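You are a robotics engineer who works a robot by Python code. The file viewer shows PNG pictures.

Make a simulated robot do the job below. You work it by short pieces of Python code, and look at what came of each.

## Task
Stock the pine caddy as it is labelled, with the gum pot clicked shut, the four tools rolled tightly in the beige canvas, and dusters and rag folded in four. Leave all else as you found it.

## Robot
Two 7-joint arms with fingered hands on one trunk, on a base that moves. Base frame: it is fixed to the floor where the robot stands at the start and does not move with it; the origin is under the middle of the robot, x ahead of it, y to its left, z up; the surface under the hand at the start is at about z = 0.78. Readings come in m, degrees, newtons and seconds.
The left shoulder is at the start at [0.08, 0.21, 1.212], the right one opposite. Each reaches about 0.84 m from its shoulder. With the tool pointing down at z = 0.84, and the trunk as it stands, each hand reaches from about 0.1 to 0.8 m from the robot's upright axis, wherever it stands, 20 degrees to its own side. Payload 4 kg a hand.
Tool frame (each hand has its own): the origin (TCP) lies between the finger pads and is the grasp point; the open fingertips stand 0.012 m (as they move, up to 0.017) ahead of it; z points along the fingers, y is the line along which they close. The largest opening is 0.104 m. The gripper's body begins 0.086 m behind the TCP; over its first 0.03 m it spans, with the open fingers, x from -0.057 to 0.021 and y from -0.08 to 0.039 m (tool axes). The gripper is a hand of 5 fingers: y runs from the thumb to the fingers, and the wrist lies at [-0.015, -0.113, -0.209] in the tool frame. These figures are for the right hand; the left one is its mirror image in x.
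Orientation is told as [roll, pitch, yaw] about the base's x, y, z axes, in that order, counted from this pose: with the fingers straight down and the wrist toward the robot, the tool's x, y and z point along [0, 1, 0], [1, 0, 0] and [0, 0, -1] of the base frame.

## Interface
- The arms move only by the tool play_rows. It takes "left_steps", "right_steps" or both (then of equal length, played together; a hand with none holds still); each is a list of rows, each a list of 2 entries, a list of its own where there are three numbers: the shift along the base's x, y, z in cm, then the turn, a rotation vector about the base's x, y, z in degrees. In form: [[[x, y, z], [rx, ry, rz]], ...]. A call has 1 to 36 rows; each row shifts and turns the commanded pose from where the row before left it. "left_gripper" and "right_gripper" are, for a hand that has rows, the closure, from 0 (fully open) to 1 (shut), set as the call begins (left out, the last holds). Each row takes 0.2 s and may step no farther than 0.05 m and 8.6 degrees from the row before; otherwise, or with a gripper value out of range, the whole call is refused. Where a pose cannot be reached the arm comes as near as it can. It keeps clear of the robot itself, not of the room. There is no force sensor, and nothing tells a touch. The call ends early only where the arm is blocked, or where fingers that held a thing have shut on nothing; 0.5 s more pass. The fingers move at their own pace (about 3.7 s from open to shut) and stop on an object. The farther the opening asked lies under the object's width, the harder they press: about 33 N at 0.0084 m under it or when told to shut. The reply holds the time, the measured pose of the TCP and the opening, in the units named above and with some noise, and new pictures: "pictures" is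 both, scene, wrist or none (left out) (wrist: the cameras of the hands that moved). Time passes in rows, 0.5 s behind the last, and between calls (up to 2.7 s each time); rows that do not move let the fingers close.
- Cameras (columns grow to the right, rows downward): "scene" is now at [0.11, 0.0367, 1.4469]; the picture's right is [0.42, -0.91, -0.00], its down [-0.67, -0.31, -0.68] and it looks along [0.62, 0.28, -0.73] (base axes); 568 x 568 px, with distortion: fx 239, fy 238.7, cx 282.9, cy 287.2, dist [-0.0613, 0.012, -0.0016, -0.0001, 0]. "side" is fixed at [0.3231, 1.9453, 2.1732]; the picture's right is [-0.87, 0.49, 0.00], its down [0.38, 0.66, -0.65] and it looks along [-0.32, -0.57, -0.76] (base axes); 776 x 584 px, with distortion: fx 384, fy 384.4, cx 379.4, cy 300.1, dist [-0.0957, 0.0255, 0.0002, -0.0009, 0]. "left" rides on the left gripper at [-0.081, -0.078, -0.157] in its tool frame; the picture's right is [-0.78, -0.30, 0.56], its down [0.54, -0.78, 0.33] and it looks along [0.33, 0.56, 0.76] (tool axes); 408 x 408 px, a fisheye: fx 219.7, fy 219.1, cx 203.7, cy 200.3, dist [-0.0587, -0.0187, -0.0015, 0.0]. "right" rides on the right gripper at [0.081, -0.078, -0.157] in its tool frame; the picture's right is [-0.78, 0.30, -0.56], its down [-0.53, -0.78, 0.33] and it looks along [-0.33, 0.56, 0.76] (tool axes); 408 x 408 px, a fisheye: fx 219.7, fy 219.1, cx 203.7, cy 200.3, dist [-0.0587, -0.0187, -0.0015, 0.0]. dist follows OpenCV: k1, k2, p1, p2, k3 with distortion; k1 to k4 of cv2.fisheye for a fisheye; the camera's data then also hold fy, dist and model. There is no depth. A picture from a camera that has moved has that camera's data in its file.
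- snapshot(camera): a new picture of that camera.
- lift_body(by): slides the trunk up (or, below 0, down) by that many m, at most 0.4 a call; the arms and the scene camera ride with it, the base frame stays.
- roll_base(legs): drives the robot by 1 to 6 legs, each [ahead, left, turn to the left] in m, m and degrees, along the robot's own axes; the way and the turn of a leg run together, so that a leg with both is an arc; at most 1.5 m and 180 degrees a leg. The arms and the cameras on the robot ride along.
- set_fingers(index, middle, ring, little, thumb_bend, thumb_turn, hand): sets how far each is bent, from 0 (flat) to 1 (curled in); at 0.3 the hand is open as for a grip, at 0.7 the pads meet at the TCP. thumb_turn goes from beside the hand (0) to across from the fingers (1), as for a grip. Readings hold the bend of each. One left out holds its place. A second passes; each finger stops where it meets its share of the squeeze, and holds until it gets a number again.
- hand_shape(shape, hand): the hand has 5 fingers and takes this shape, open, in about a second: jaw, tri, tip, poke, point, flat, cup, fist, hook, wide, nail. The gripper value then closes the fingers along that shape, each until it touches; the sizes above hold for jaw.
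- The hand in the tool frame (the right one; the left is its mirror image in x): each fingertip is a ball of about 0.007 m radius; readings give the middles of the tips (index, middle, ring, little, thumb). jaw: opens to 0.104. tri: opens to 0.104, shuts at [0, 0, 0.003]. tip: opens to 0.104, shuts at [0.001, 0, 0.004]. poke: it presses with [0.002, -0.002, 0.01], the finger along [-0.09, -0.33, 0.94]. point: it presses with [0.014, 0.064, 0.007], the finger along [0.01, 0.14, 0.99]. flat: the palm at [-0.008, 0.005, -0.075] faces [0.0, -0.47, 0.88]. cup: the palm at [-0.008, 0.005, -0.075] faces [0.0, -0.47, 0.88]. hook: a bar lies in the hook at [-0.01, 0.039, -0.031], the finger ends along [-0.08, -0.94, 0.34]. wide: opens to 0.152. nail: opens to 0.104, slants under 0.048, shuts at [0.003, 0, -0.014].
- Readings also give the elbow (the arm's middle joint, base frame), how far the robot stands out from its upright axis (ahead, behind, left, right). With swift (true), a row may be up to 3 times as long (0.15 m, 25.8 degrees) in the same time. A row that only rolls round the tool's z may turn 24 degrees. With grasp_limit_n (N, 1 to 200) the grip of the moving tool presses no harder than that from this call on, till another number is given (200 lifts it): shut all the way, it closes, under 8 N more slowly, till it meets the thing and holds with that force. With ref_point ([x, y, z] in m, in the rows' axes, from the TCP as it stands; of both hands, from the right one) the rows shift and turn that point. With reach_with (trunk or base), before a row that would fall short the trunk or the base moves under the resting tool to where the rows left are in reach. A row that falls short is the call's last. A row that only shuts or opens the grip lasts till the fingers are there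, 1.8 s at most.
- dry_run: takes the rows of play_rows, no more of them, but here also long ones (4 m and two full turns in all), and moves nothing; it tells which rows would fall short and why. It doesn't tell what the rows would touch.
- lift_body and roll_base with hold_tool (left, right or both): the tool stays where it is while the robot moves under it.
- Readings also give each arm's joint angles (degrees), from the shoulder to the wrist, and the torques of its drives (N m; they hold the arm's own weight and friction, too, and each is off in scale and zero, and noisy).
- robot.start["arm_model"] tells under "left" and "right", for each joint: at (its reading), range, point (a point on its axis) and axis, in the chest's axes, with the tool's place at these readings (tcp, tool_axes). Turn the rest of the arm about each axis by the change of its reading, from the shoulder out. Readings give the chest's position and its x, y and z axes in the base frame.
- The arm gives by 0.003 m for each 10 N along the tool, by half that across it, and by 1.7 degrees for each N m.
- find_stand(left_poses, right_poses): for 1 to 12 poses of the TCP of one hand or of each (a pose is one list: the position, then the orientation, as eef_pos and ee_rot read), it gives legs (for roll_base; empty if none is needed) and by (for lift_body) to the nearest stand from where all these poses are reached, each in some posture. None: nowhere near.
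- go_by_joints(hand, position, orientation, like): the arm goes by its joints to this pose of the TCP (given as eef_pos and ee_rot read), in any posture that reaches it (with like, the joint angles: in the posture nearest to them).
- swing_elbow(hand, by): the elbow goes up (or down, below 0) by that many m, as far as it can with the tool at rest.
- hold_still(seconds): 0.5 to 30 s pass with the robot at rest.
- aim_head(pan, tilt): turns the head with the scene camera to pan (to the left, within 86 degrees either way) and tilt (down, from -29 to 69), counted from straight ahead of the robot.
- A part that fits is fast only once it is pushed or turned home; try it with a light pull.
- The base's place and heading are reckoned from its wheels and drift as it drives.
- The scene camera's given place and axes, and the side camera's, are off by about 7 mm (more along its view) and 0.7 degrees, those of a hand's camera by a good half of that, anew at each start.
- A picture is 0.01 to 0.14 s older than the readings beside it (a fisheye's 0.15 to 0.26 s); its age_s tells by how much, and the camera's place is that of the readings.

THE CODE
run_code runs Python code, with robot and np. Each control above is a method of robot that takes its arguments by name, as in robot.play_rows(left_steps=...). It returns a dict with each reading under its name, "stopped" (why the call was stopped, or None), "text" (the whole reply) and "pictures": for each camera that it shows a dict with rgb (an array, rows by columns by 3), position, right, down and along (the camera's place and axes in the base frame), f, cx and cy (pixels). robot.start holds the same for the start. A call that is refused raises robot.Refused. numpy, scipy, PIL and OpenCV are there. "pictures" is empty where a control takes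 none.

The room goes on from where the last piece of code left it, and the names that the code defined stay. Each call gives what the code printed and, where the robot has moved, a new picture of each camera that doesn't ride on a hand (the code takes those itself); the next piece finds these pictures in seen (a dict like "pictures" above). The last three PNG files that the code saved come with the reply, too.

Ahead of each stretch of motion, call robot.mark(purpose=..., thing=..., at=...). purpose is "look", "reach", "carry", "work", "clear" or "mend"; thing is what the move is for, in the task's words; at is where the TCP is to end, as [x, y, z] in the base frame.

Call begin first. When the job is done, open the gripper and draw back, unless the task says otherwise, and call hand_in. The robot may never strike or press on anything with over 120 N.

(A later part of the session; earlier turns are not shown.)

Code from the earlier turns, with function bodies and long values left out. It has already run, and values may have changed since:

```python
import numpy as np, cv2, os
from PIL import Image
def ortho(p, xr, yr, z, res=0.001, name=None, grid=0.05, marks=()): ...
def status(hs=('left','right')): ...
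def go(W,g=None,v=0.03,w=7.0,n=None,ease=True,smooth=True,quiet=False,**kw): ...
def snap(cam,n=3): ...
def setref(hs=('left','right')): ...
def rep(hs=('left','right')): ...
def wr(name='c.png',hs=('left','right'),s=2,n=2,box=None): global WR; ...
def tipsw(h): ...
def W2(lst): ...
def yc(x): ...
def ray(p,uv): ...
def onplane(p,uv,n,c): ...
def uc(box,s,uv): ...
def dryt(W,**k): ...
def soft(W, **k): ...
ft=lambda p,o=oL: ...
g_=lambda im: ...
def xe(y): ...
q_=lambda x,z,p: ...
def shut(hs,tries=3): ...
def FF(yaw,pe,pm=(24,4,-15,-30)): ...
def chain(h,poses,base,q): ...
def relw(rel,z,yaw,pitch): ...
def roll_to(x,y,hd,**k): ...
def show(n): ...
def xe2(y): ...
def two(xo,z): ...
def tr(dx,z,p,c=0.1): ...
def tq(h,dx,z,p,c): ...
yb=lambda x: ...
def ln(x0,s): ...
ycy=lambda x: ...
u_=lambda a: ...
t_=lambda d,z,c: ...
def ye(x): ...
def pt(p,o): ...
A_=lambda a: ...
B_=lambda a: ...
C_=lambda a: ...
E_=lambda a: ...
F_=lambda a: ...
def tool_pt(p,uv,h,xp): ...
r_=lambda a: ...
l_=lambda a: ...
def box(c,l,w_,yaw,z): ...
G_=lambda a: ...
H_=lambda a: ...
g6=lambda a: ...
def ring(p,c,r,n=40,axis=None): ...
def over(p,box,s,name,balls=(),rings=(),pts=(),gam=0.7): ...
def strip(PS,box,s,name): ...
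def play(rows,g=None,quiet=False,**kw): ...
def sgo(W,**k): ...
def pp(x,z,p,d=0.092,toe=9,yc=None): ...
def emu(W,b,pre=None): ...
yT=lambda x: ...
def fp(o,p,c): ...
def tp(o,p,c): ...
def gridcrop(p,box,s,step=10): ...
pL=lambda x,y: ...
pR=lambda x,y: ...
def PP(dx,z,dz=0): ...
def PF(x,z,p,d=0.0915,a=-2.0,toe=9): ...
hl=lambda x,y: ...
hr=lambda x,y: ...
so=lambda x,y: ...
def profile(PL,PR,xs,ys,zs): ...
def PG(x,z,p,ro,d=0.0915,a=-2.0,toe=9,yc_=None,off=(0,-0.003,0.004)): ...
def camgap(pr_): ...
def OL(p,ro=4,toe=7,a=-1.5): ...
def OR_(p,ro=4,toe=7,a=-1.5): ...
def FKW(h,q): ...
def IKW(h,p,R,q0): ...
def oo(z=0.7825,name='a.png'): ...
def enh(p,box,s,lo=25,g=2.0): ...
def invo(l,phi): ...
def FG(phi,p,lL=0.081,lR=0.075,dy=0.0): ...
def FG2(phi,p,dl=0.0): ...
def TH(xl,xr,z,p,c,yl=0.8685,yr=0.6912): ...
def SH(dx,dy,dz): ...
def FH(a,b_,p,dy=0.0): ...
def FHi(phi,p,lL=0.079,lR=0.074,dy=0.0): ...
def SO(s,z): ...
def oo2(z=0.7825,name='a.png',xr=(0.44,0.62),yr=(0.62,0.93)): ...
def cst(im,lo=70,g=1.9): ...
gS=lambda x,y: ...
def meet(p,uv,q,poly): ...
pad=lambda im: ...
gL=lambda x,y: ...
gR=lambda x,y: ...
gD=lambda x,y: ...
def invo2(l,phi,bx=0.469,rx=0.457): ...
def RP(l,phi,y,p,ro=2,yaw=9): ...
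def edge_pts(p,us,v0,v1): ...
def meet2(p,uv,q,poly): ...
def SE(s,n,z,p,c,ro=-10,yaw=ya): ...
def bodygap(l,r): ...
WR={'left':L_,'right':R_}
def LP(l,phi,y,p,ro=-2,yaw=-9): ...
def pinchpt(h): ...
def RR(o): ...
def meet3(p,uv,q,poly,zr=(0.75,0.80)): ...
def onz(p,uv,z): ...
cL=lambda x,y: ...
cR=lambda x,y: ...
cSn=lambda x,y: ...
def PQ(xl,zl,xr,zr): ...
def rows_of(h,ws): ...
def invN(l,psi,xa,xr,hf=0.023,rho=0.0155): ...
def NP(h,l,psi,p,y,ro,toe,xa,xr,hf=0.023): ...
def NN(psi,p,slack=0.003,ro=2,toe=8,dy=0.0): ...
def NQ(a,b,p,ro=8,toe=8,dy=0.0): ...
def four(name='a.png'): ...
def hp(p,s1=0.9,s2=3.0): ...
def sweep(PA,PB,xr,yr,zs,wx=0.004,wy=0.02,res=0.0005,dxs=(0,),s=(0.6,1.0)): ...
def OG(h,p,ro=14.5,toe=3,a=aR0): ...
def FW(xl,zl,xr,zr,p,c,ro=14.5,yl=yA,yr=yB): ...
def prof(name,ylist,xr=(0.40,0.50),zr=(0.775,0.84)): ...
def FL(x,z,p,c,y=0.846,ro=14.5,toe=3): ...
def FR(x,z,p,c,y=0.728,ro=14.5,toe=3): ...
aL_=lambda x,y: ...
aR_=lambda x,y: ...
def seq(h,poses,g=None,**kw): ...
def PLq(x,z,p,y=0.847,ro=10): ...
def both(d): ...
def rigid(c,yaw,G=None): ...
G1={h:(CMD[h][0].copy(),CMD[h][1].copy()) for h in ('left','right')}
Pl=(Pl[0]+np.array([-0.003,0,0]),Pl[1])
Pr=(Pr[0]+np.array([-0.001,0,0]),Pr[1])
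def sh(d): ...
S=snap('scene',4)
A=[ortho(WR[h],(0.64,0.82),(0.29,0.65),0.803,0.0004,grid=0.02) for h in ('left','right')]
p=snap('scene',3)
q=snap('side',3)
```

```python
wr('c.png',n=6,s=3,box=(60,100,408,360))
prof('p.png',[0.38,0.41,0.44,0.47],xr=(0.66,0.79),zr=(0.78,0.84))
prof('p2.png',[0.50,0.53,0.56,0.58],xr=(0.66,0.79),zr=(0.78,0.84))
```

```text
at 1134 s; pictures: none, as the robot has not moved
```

```python
import os
print(os.getcwd(), [(f,os.path.getmtime(f)) for f in ['c.png','p.png','p2.png'] if os.path.exists(f)])
for a,b in [('c.png','c_a.png'),('p.png','p_a.png'),('p2.png','p_b.png')]:
    Image.open(a).save(b)
```

```text
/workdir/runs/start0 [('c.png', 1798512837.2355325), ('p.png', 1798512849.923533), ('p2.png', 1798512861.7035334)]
at 1134 s; pictures: none, as the robot has not moved
```

View /workdir/runs/start0/c_a.png

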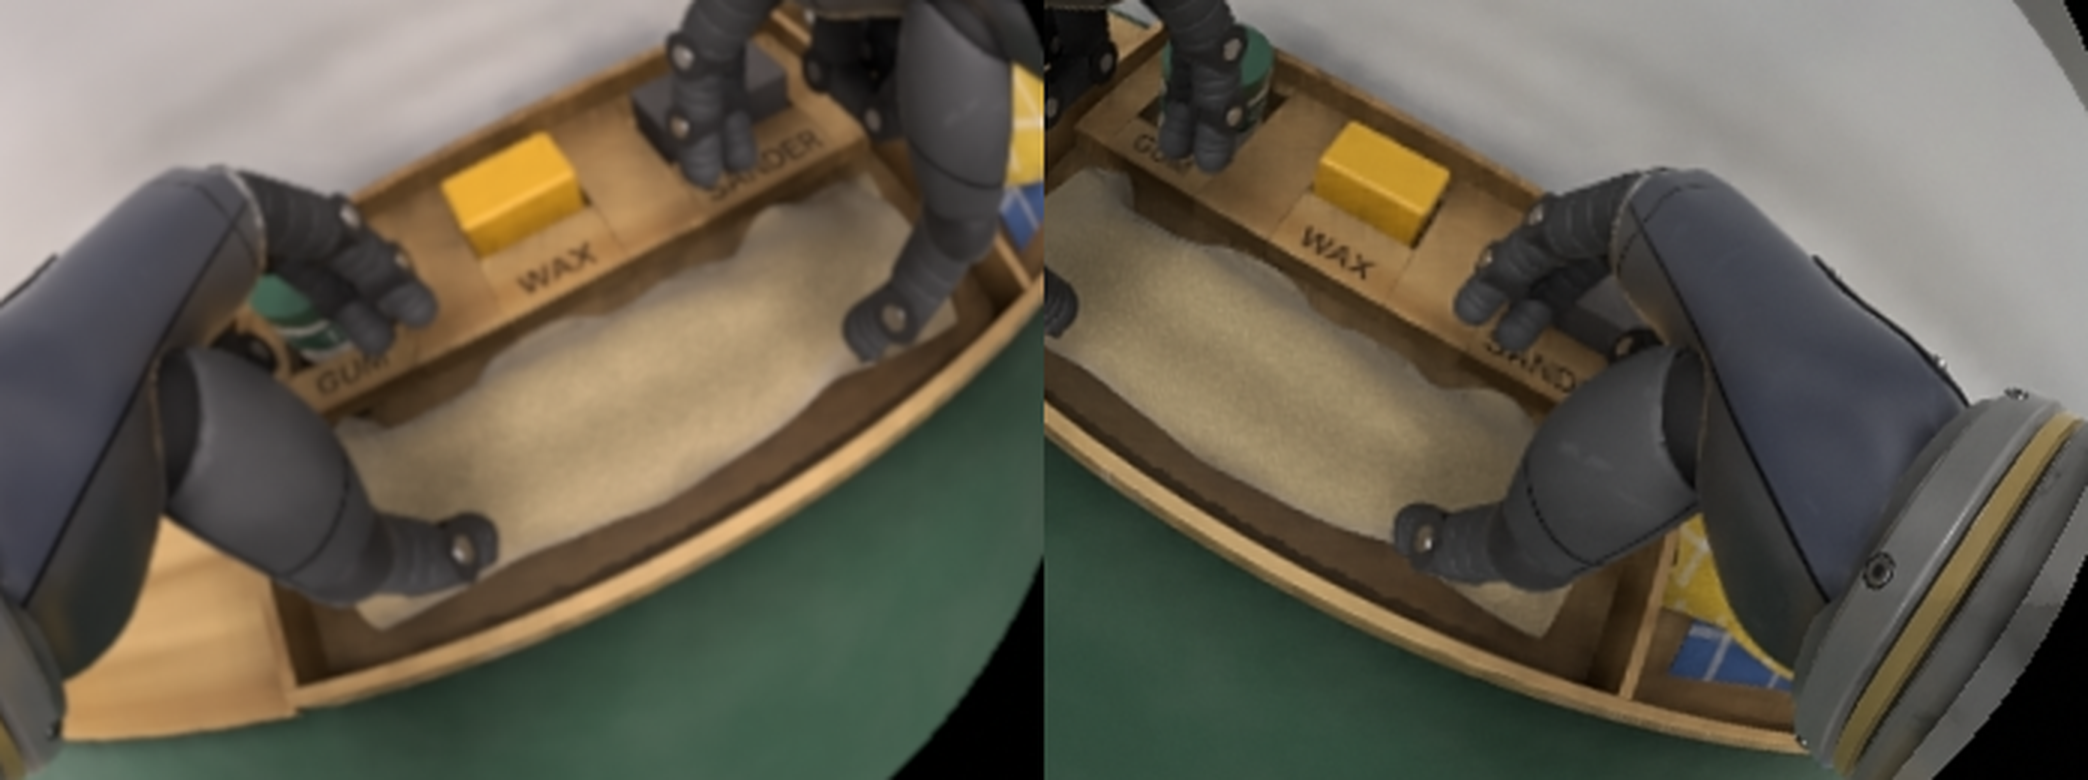

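View /workdir/runs/start0/p_a.png

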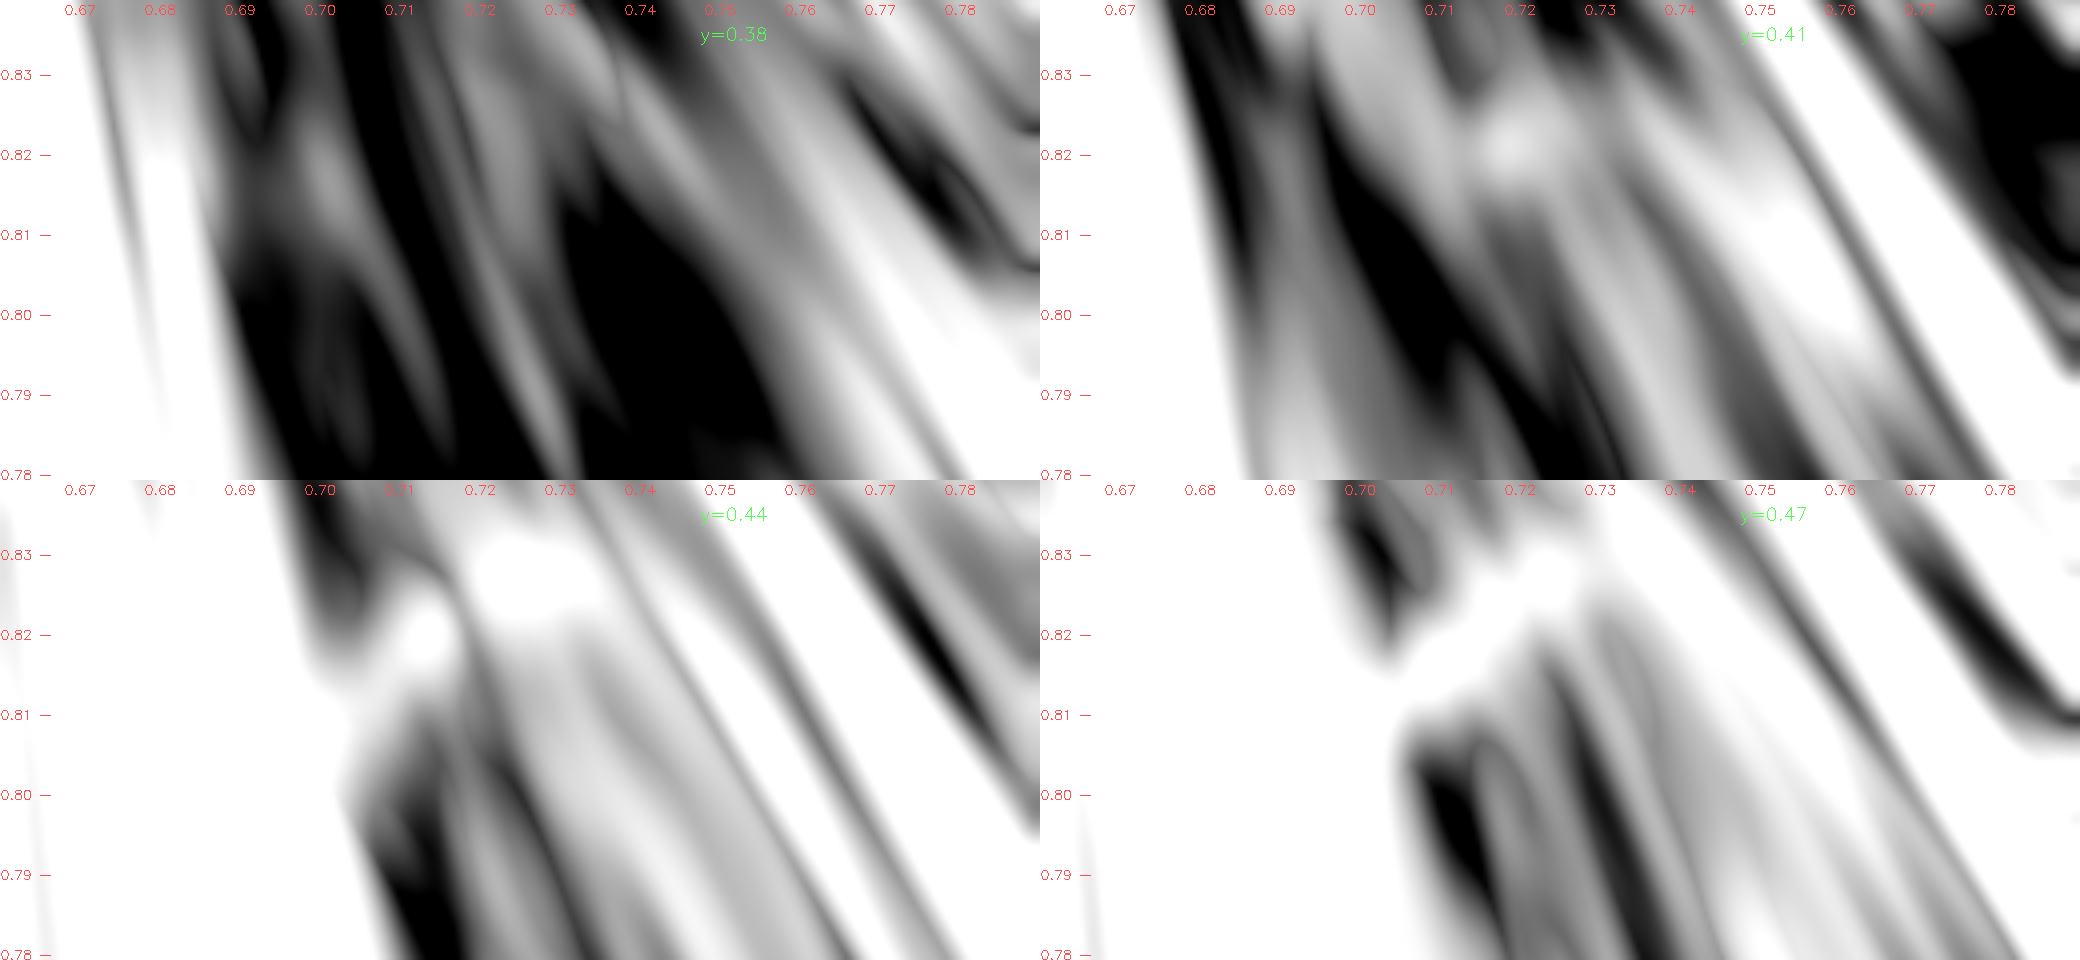

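View /workdir/runs/start0/p_b.png

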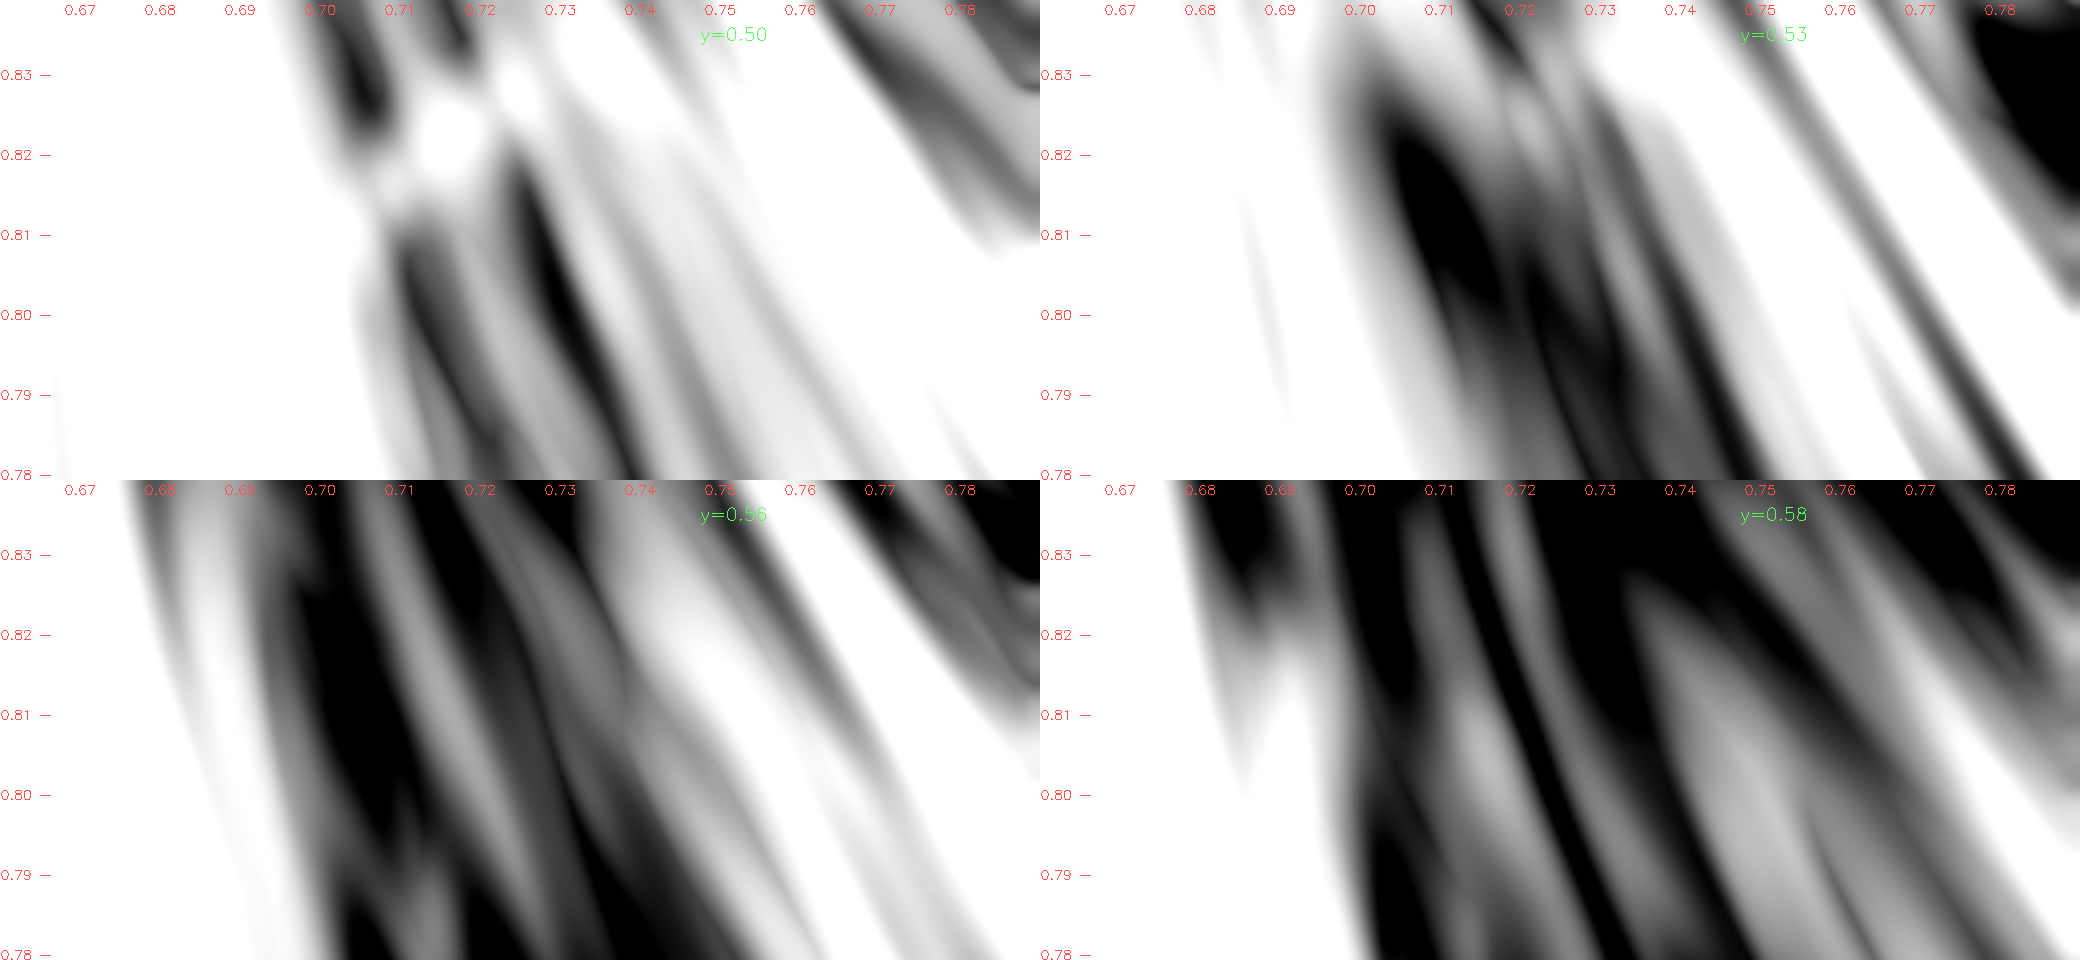

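```python
for h in ('left','right'): print(h, np.round(tipsw(h),4))
def FB(dx,z,p=-3,yl=0.531,yr=0.404):
    return (fp(OG('left',p,a=-0.6),[0.7665+dx,yl,z],0), fp(OG('right',p,a=-0.6),[0.7625+dx,yr,z],0))
for p_ in (0,-3,-6,-9):
    L=[FB(0,0.845,p_),FB(0,0.80,p_),FB(-0.024,0.799,p_)]
    print(p_, 'camgap',camgap(L[1]), np.round(L[1][0][0],4), np.round(L[1][1][0],4), 'thumb', np.round(L[1][0][0]+L[1][0][1]@np.array([0,-0.06,0.002]),4), np.round(L[1][1][0]+L[1][1][1]@np.array([0,-0.06,0.002]),4))
    print(dryt(W2(L)))
```

```text
left [[0.7688 0.5252 0.8492]
 [0.7694 0.5426 0.8452]
 [0.7261 0.5751 0.8962]
 [0.725  0.5878 0.9006]
 [0.6955 0.5378 0.8453]]
right [[0.7626 0.4242 0.8501]
 [0.764  0.4063 0.8451]
 [0.7201 0.374  0.8962]
 [0.7191 0.3622 0.9003]
 [0.6913 0.4122 0.845 ]]
0 camgap 0.0654 [0.7072 0.5357 0.8039] [0.7031 0.4005 0.8039] thumb [0.6473 0.539  0.8019] [0.6431 0.3985 0.8019]
every row is in reach
-3 camgap 0.0644 [0.7075 0.5357 0.807 ] [0.7034 0.4005 0.807 ] thumb [0.6475 0.539  0.8082] [0.6434 0.3985 0.8082]
every row is in reach
-6 camgap 0.0634 [0.7079 0.5357 0.8101] [0.7038 0.4005 0.8101] thumb [0.6481 0.5389 0.8144] [0.644  0.3985 0.8144]
every row is in reach
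-9 camgap 0.0623 [0.7085 0.5357 0.8131] [0.7044 0.4006 0.8131] thumb [0.649  0.5389 0.8206] [0.6449 0.3986 0.8206]
every row is in reach
at 1134 s; pictures: scene, side
```

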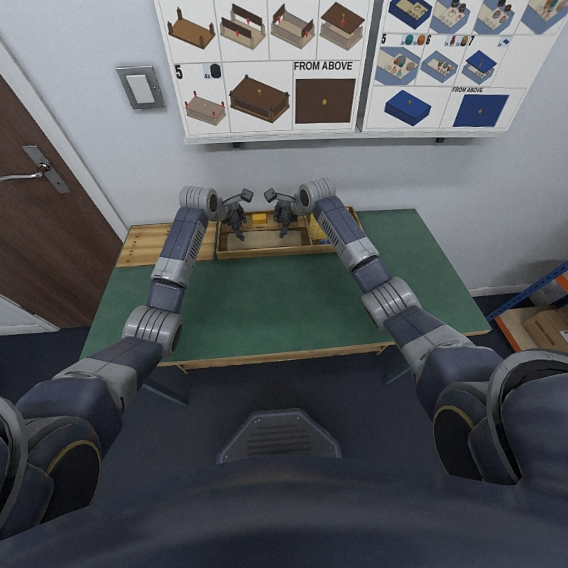

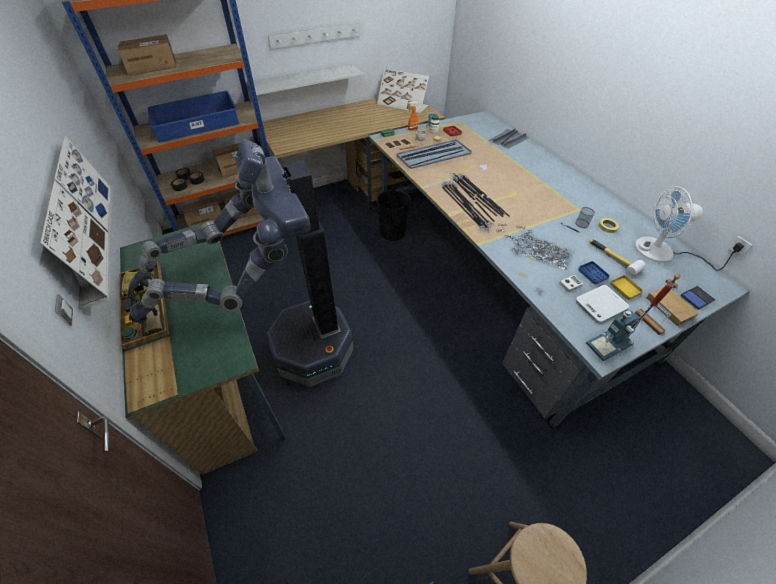

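```python
def FB(dx,z,p=-6,yl=0.523,yr=0.404):
    return (fp(OG('left',p,a=-0.6),[0.7665+dx,yl,z],0), fp(OG('right',p,a=-0.6),[0.7625+dx,yr,z],0))
print(camgap(FB(0,0.8)))
robot.mark(purpose='reach',thing='tail of the beige canvas roll',at=[float(v) for v in FB(0,0.80)[1][0]])
go(W2([FB(-0.001,0.842),FB(0,0.826)]),g={'left':0,'right':0},n=11)
status()
for h in ('left','right'): print(h, np.round(tipsw(h),4))
wr('c1.png',n=3,s=2.5)
```

```text
0.0554
left pos [0.7077, 0.5279, 0.836] rot [-14.5, 5.7, -3.4] gap 0.0968 err mm [-0.2  0.2 -0.1] q [0.4, 54.4, -20.6, 53.7, 19.8, -71.5, 21.9] tq [0.2, 15.03, 1.55, 6.2, 0.04, 0.76, -0.01]
right pos [0.7039, 0.401, 0.8356] rot [14.5, 5.8, 2.3] gap 0.1022 err mm [ 0.1  0.5 -0.5] q [6.3, 58.7, -34.7, 50.3, 33.4, -68.1, 20.0] tq [0.05, 15.68, 2.14, 5.27, 0.09, 0.73, -0.1]
left pos [0.7077, 0.5279, 0.836] rot [-14.5, 5.7, -3.4] gap 0.0968 err mm [-0.2  0.2 -0.1] q [0.4, 54.4, -20.6, 53.7, 19.8, -71.5, 21.9] tq [0.2, 15.03, 1.55, 6.2, 0.04, 0.76, -0.01]
right pos [0.7039, 0.401, 0.8356] rot [14.5, 5.8, 2.3] gap 0.1022 err mm [ 0.1  0.5 -0.5] q [6.3, 58.7, -34.7, 50.3, 33.4, -68.1, 20.0] tq [0.05, 15.68, 2.14, 5.27, 0.09, 0.73, -0.1]
left [[0.7644 0.5159 0.8297]
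 [0.7656 0.5321 0.8242]
 [0.7081 0.5657 0.8833]
 [0.7077 0.5783 0.8879]
 [0.65   0.5308 0.8414]]
right [[0.7621 0.4122 0.8289]
 [0.7618 0.3953 0.8234]
 [0.7031 0.363  0.8831]
 [0.7027 0.3512 0.8874]
 [0.6448 0.3989 0.8396]]
at 1142 s; pictures: scene, side
```

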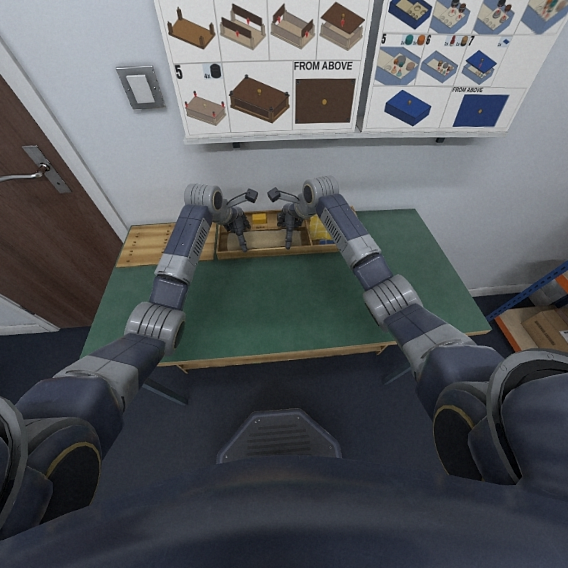

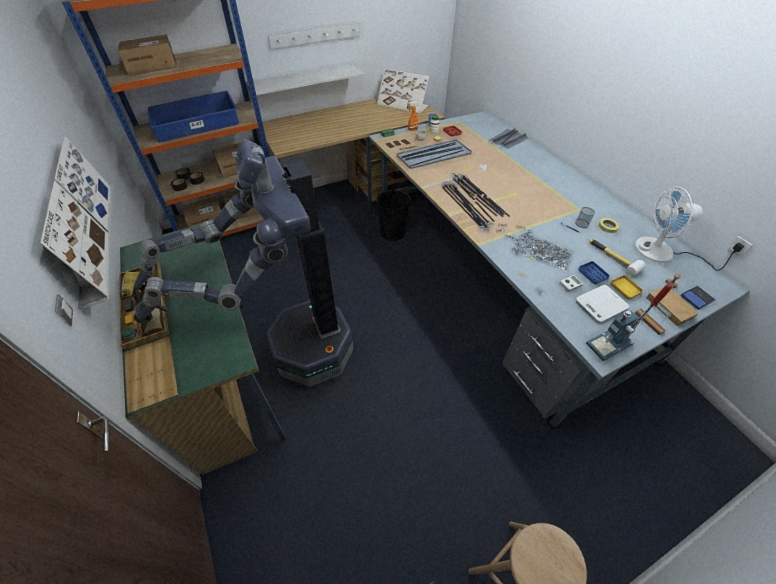

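View /workdir/runs/start0/c1.png

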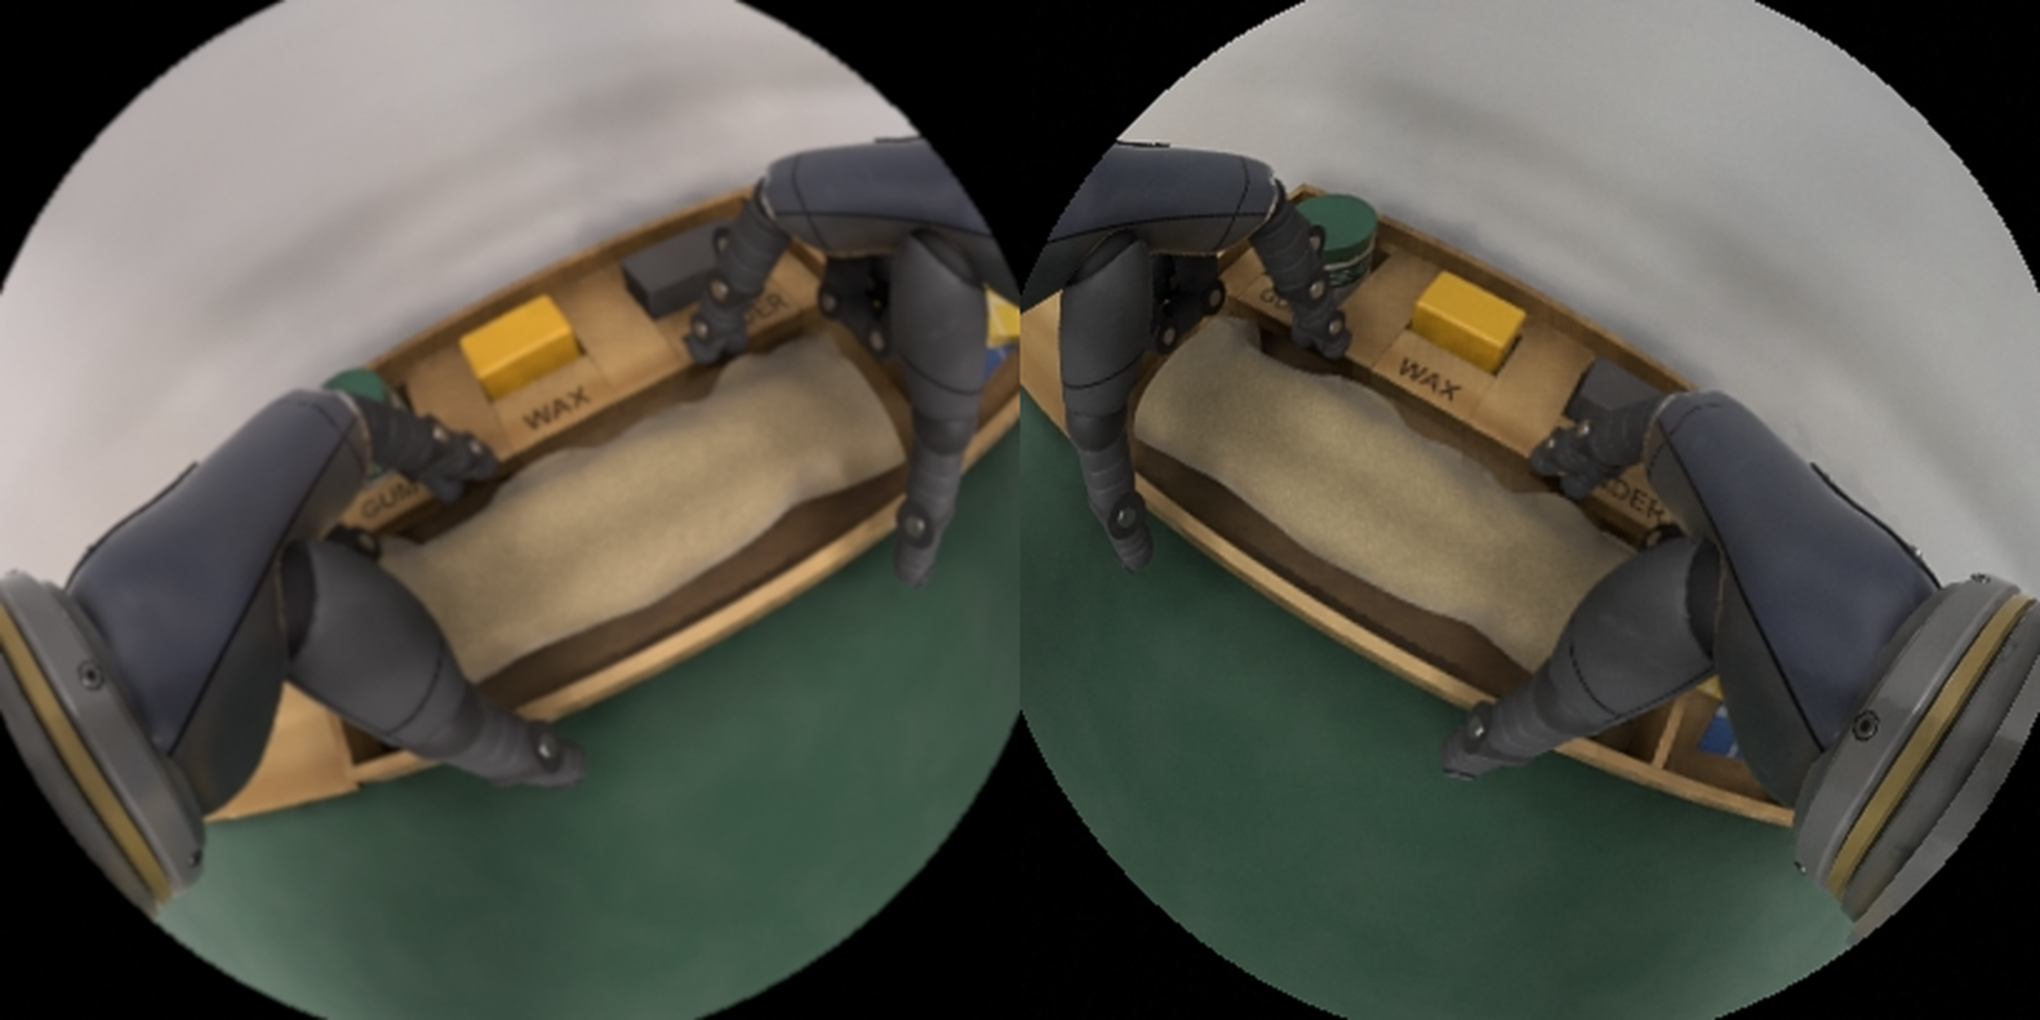

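```python
robot.mark(purpose='work',thing='beige canvas roll (wipe the tail down, snug it against the bay wall)',at=[float(v) for v in FB(-0.022,0.7995)[1][0]])
soft(W2([FB(0,0.812),FB(-0.0005,0.803),FB(-0.004,0.7997),FB(-0.014,0.7995)]),n=10,quiet=True)
status()
for h in ('left','right'): print(h, np.round(tipsw(h),4))
wr('c1.png',n=3,s=2.5)
```

```text
left pos [0.6931, 0.5278, 0.81] rot [-14.4, 5.6, -3.4] gap 0.0968 err mm [-0.8  0.1  0.4] q [0.8, 49.7, -21.0, 56.8, 18.6, -69.9, 22.3] tq [-0.24, 14.92, 1.53, 5.6, 0.17, 0.69, -0.1]
right pos [0.6903, 0.4007, 0.8093] rot [14.5, 5.8, 2.3] gap 0.1022 err mm [ 0.5  0.2 -0.3] q [7.4, 54.1, -35.2, 53.4, 31.8, -66.5, 20.3] tq [-0.01, 14.61, 2.31, 5.31, 0.09, 0.72, -0.13]
left [[0.7499 0.5158 0.8038]
 [0.751  0.532  0.7983]
 [0.6934 0.5655 0.8573]
 [0.693  0.5782 0.862 ]
 [0.6354 0.5307 0.8153]]
right [[0.7485 0.4119 0.8026]
 [0.7482 0.395  0.7971]
 [0.6895 0.3627 0.8568]
 [0.6891 0.3509 0.8611]
 [0.6312 0.3986 0.8133]]
at 1150 s; pictures: scene, side
```

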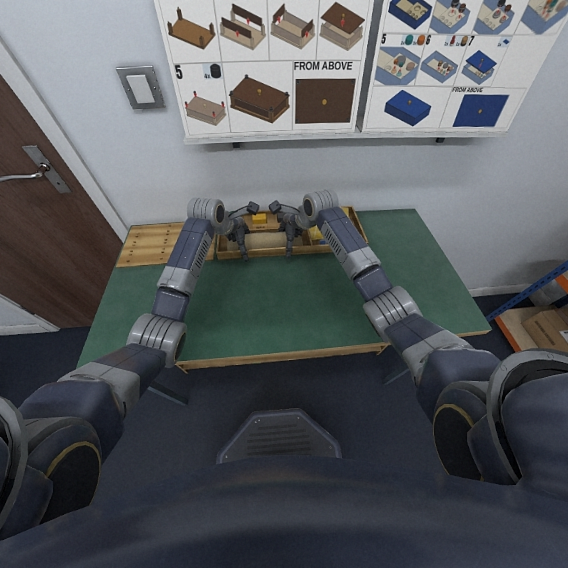

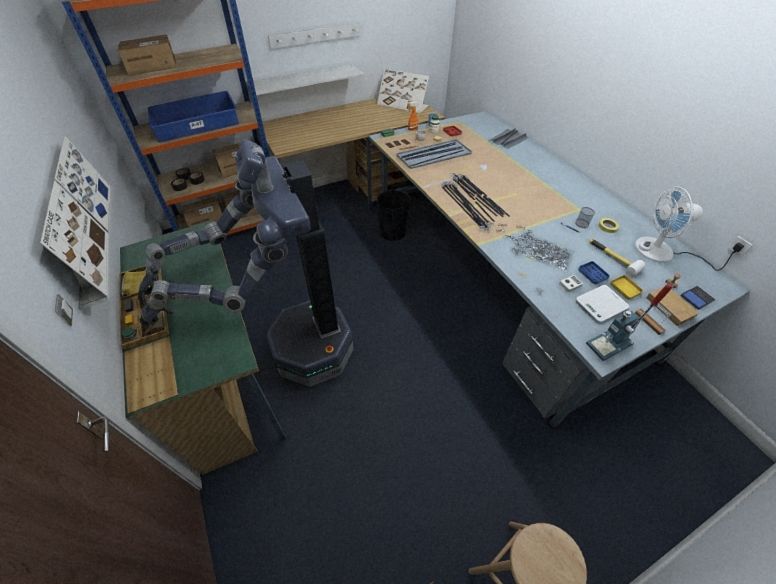

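View /workdir/runs/start0/c1.png

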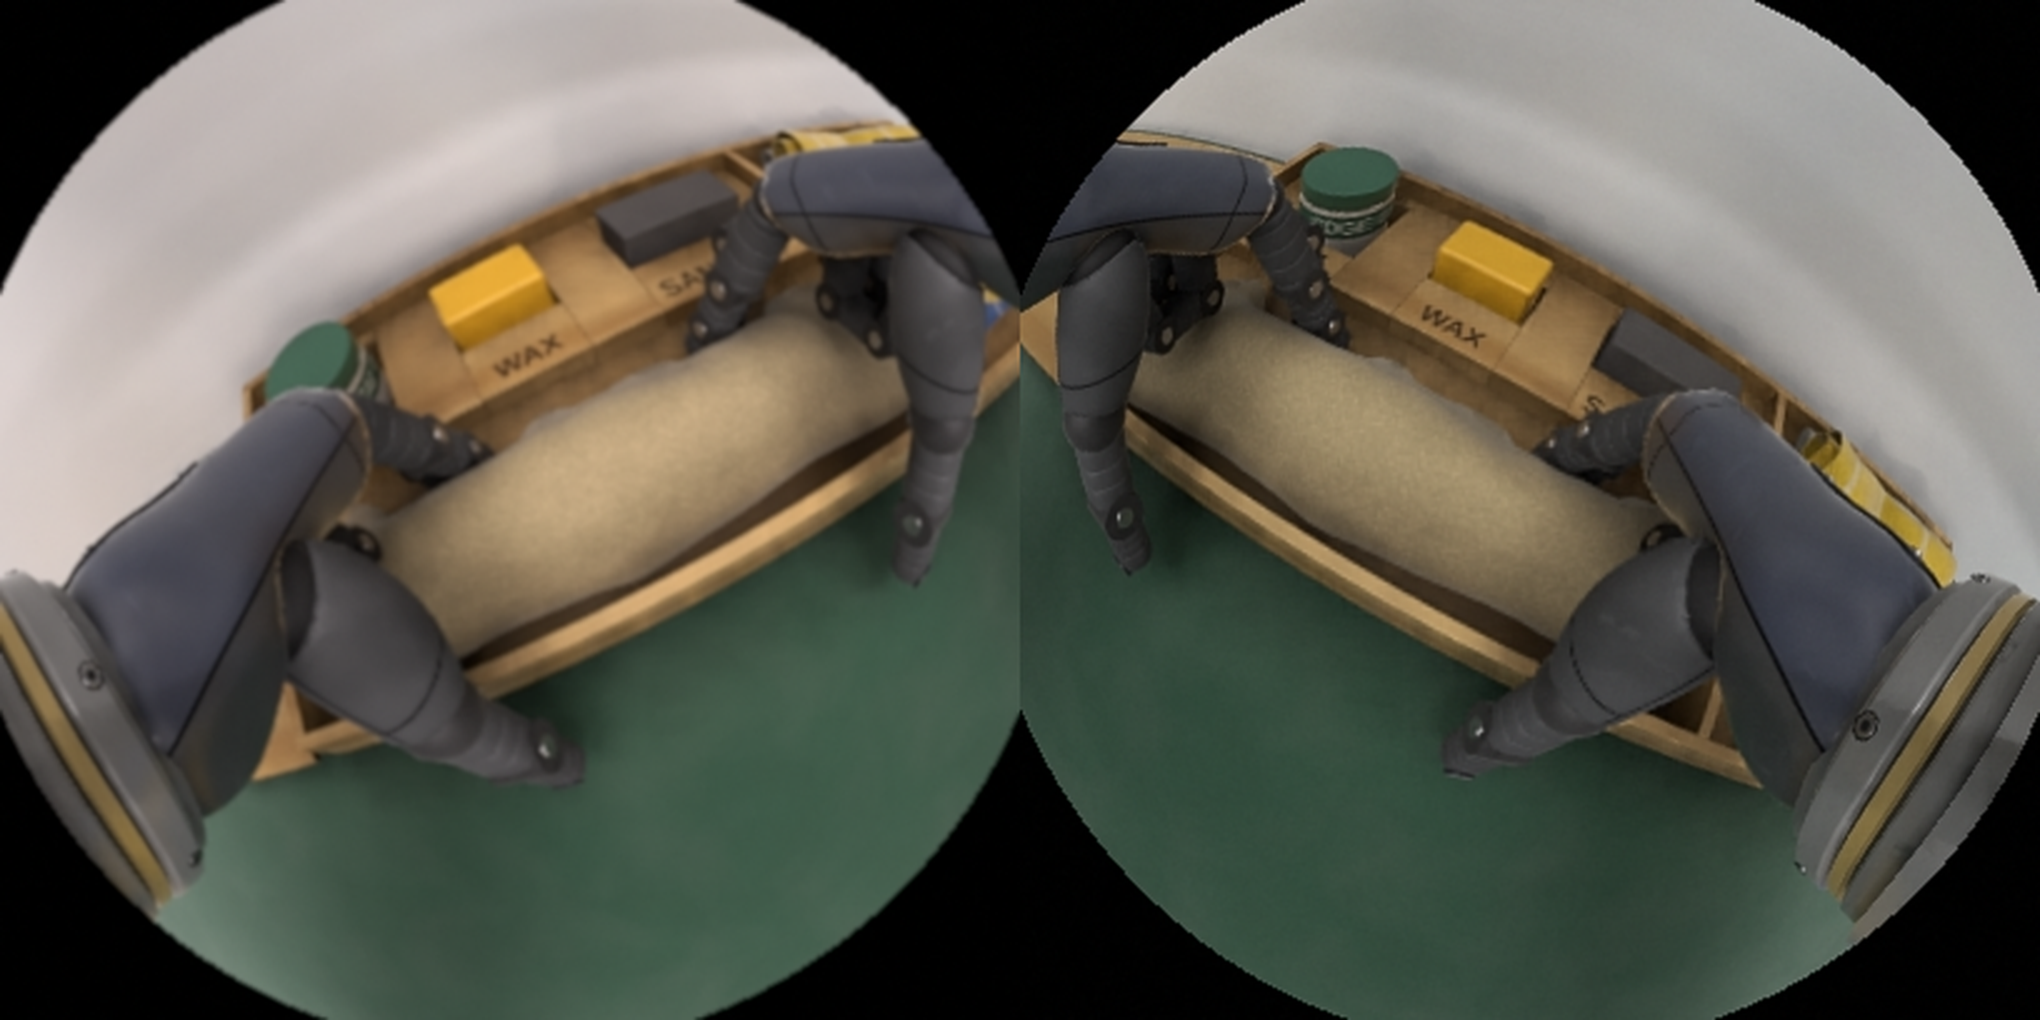

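```python
wr('c1.png',n=5,s=2.5)
a=[ortho(WR[h],(0.64,0.80),(0.32,0.63),0.800,res=0.0004,grid=0.02) for h in ('left','right')]
a=[np.asarray(x) for x in a]; print(a[0].shape)
Image.fromarray(np.vstack(a) if a[0].shape[1]>a[0].shape[0] else np.hstack(a)).save('o1.png')
prof('p1.png',[0.43,0.455,0.48,0.505],xr=(0.65,0.78),zr=(0.78,0.845))
```

```text
(401, 775, 3)
at 1159 s; pictures: o1.png
```

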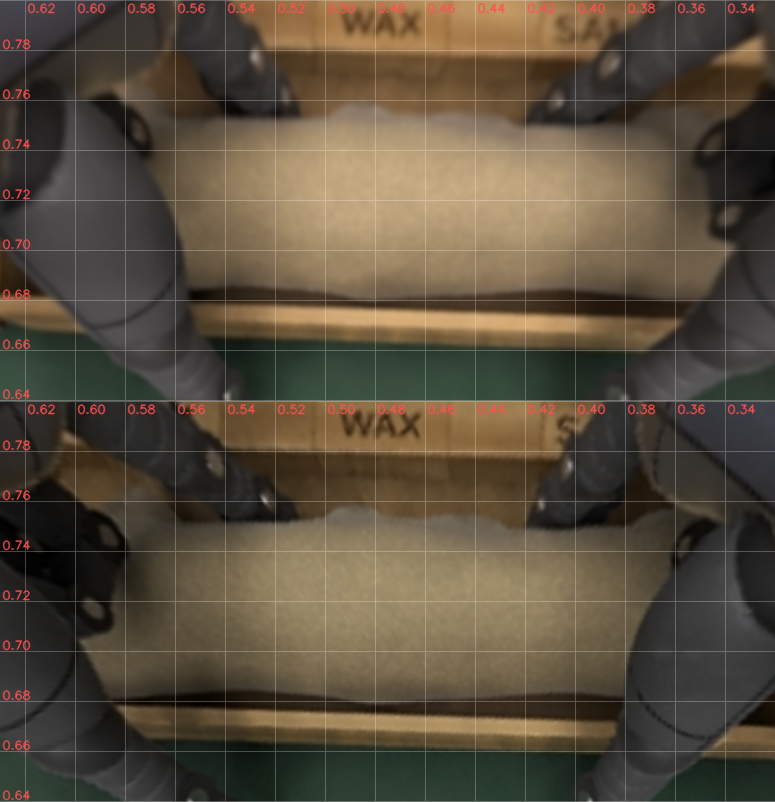

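View /workdir/runs/start0/o1.png

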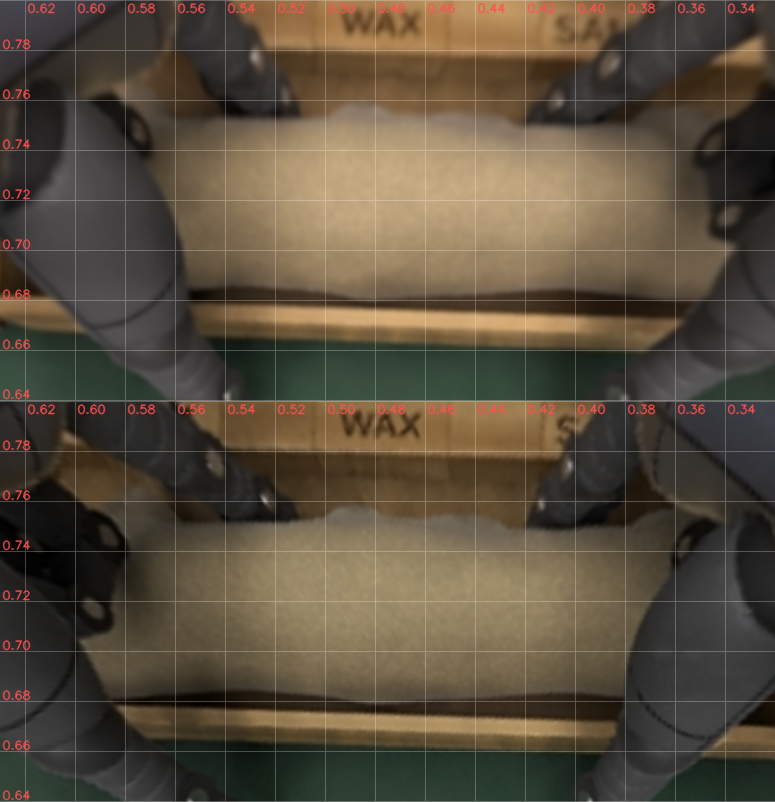

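View /workdir/runs/start0/p1.png

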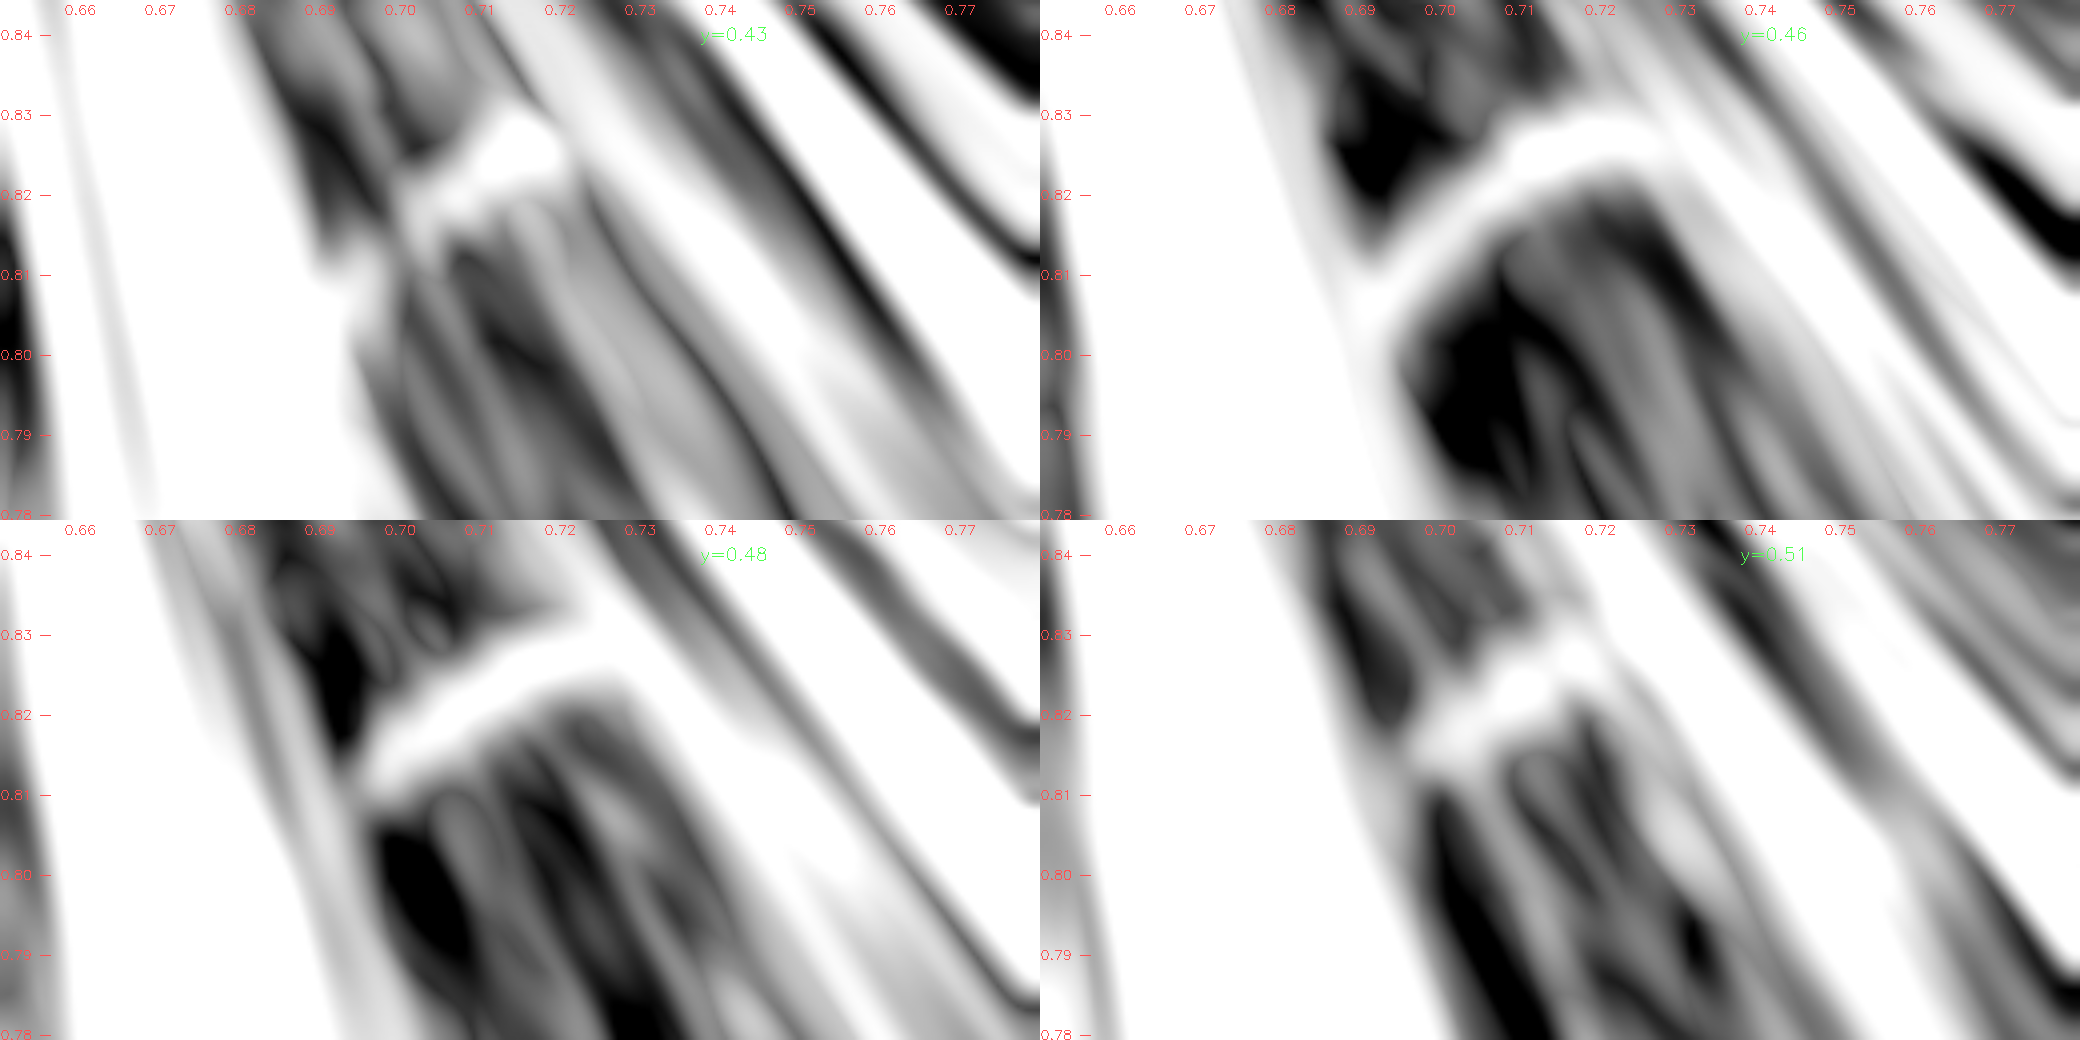

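```python
setref()
robot.mark(purpose='work',thing='beige canvas roll (snug it against the bay wall)',at=[float(v) for v in FB(-0.030,0.799)[1][0]])
soft(W2([FB(-0.030,0.799)]),n=7,quiet=True)
status(); rep()
for h in ('left','right'): print(h, np.round(tipsw(h),4))
wr('c1.png',n=4,s=2.5)
a=[np.asarray(ortho(WR[h],(0.64,0.80),(0.32,0.63),0.800,res=0.0004,grid=0.02)) for h in ('left','right')]
Image.fromarray(np.vstack(a)).save('o2.png')
prof('p1.png',[0.43,0.455,0.48,0.505],xr=(0.65,0.78),zr=(0.78,0.845))
```

```text
left pos [0.6777, 0.5278, 0.8095] rot [-14.5, 5.6, -3.4] gap 0.0965 err mm [-0.2  0.1  0.4] q [1.4, 46.8, -21.3, 61.9, 17.7, -71.9, 23.3] tq [-0.53, 13.53, 1.42, 5.3, 0.21, 0.53, -0.11]
right pos [0.6746, 0.4009, 0.8086] rot [14.5, 5.8, 2.3] gap 0.1022 err mm [ 0.8  0.4 -0.5] q [8.9, 51.2, -35.7, 58.8, 30.4, -68.6, 21.6] tq [-0.61, 14.66, 2.2, 4.96, 0.11, 0.61, -0.14]
l cmd z 0.8091 err [-0.2  0.1  0.4] F [0.1 0.5 1.9] gap 0.0965 tipz [  3.    3.9 -54.8 -62.3   0.5] tipy [ 57.5  59.9  -6.5  -8.1 -58. ]
r cmd z 0.8091 err [ 0.8  0.4 -0.5] F [ 0.3 -0.3  0.3] gap 0.1022 tipz [  2.9   4.1 -55.  -62.    2. ] tipy [ 59.   58.6  -7.1  -8.4 -59.2]
left [[0.7342 0.5147 0.8033]
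 [0.7371 0.5317 0.7977]
 [0.678  0.5656 0.8568]
 [0.6776 0.5782 0.8614]
 [0.62   0.5307 0.8148]]
right [[0.7328 0.4121 0.8019]
 [0.7325 0.3952 0.7964]
 [0.6738 0.3629 0.8561]
 [0.6734 0.3511 0.8604]
 [0.6155 0.3988 0.8126]]
at 1168 s; pictures: scene, side, o2.png
```

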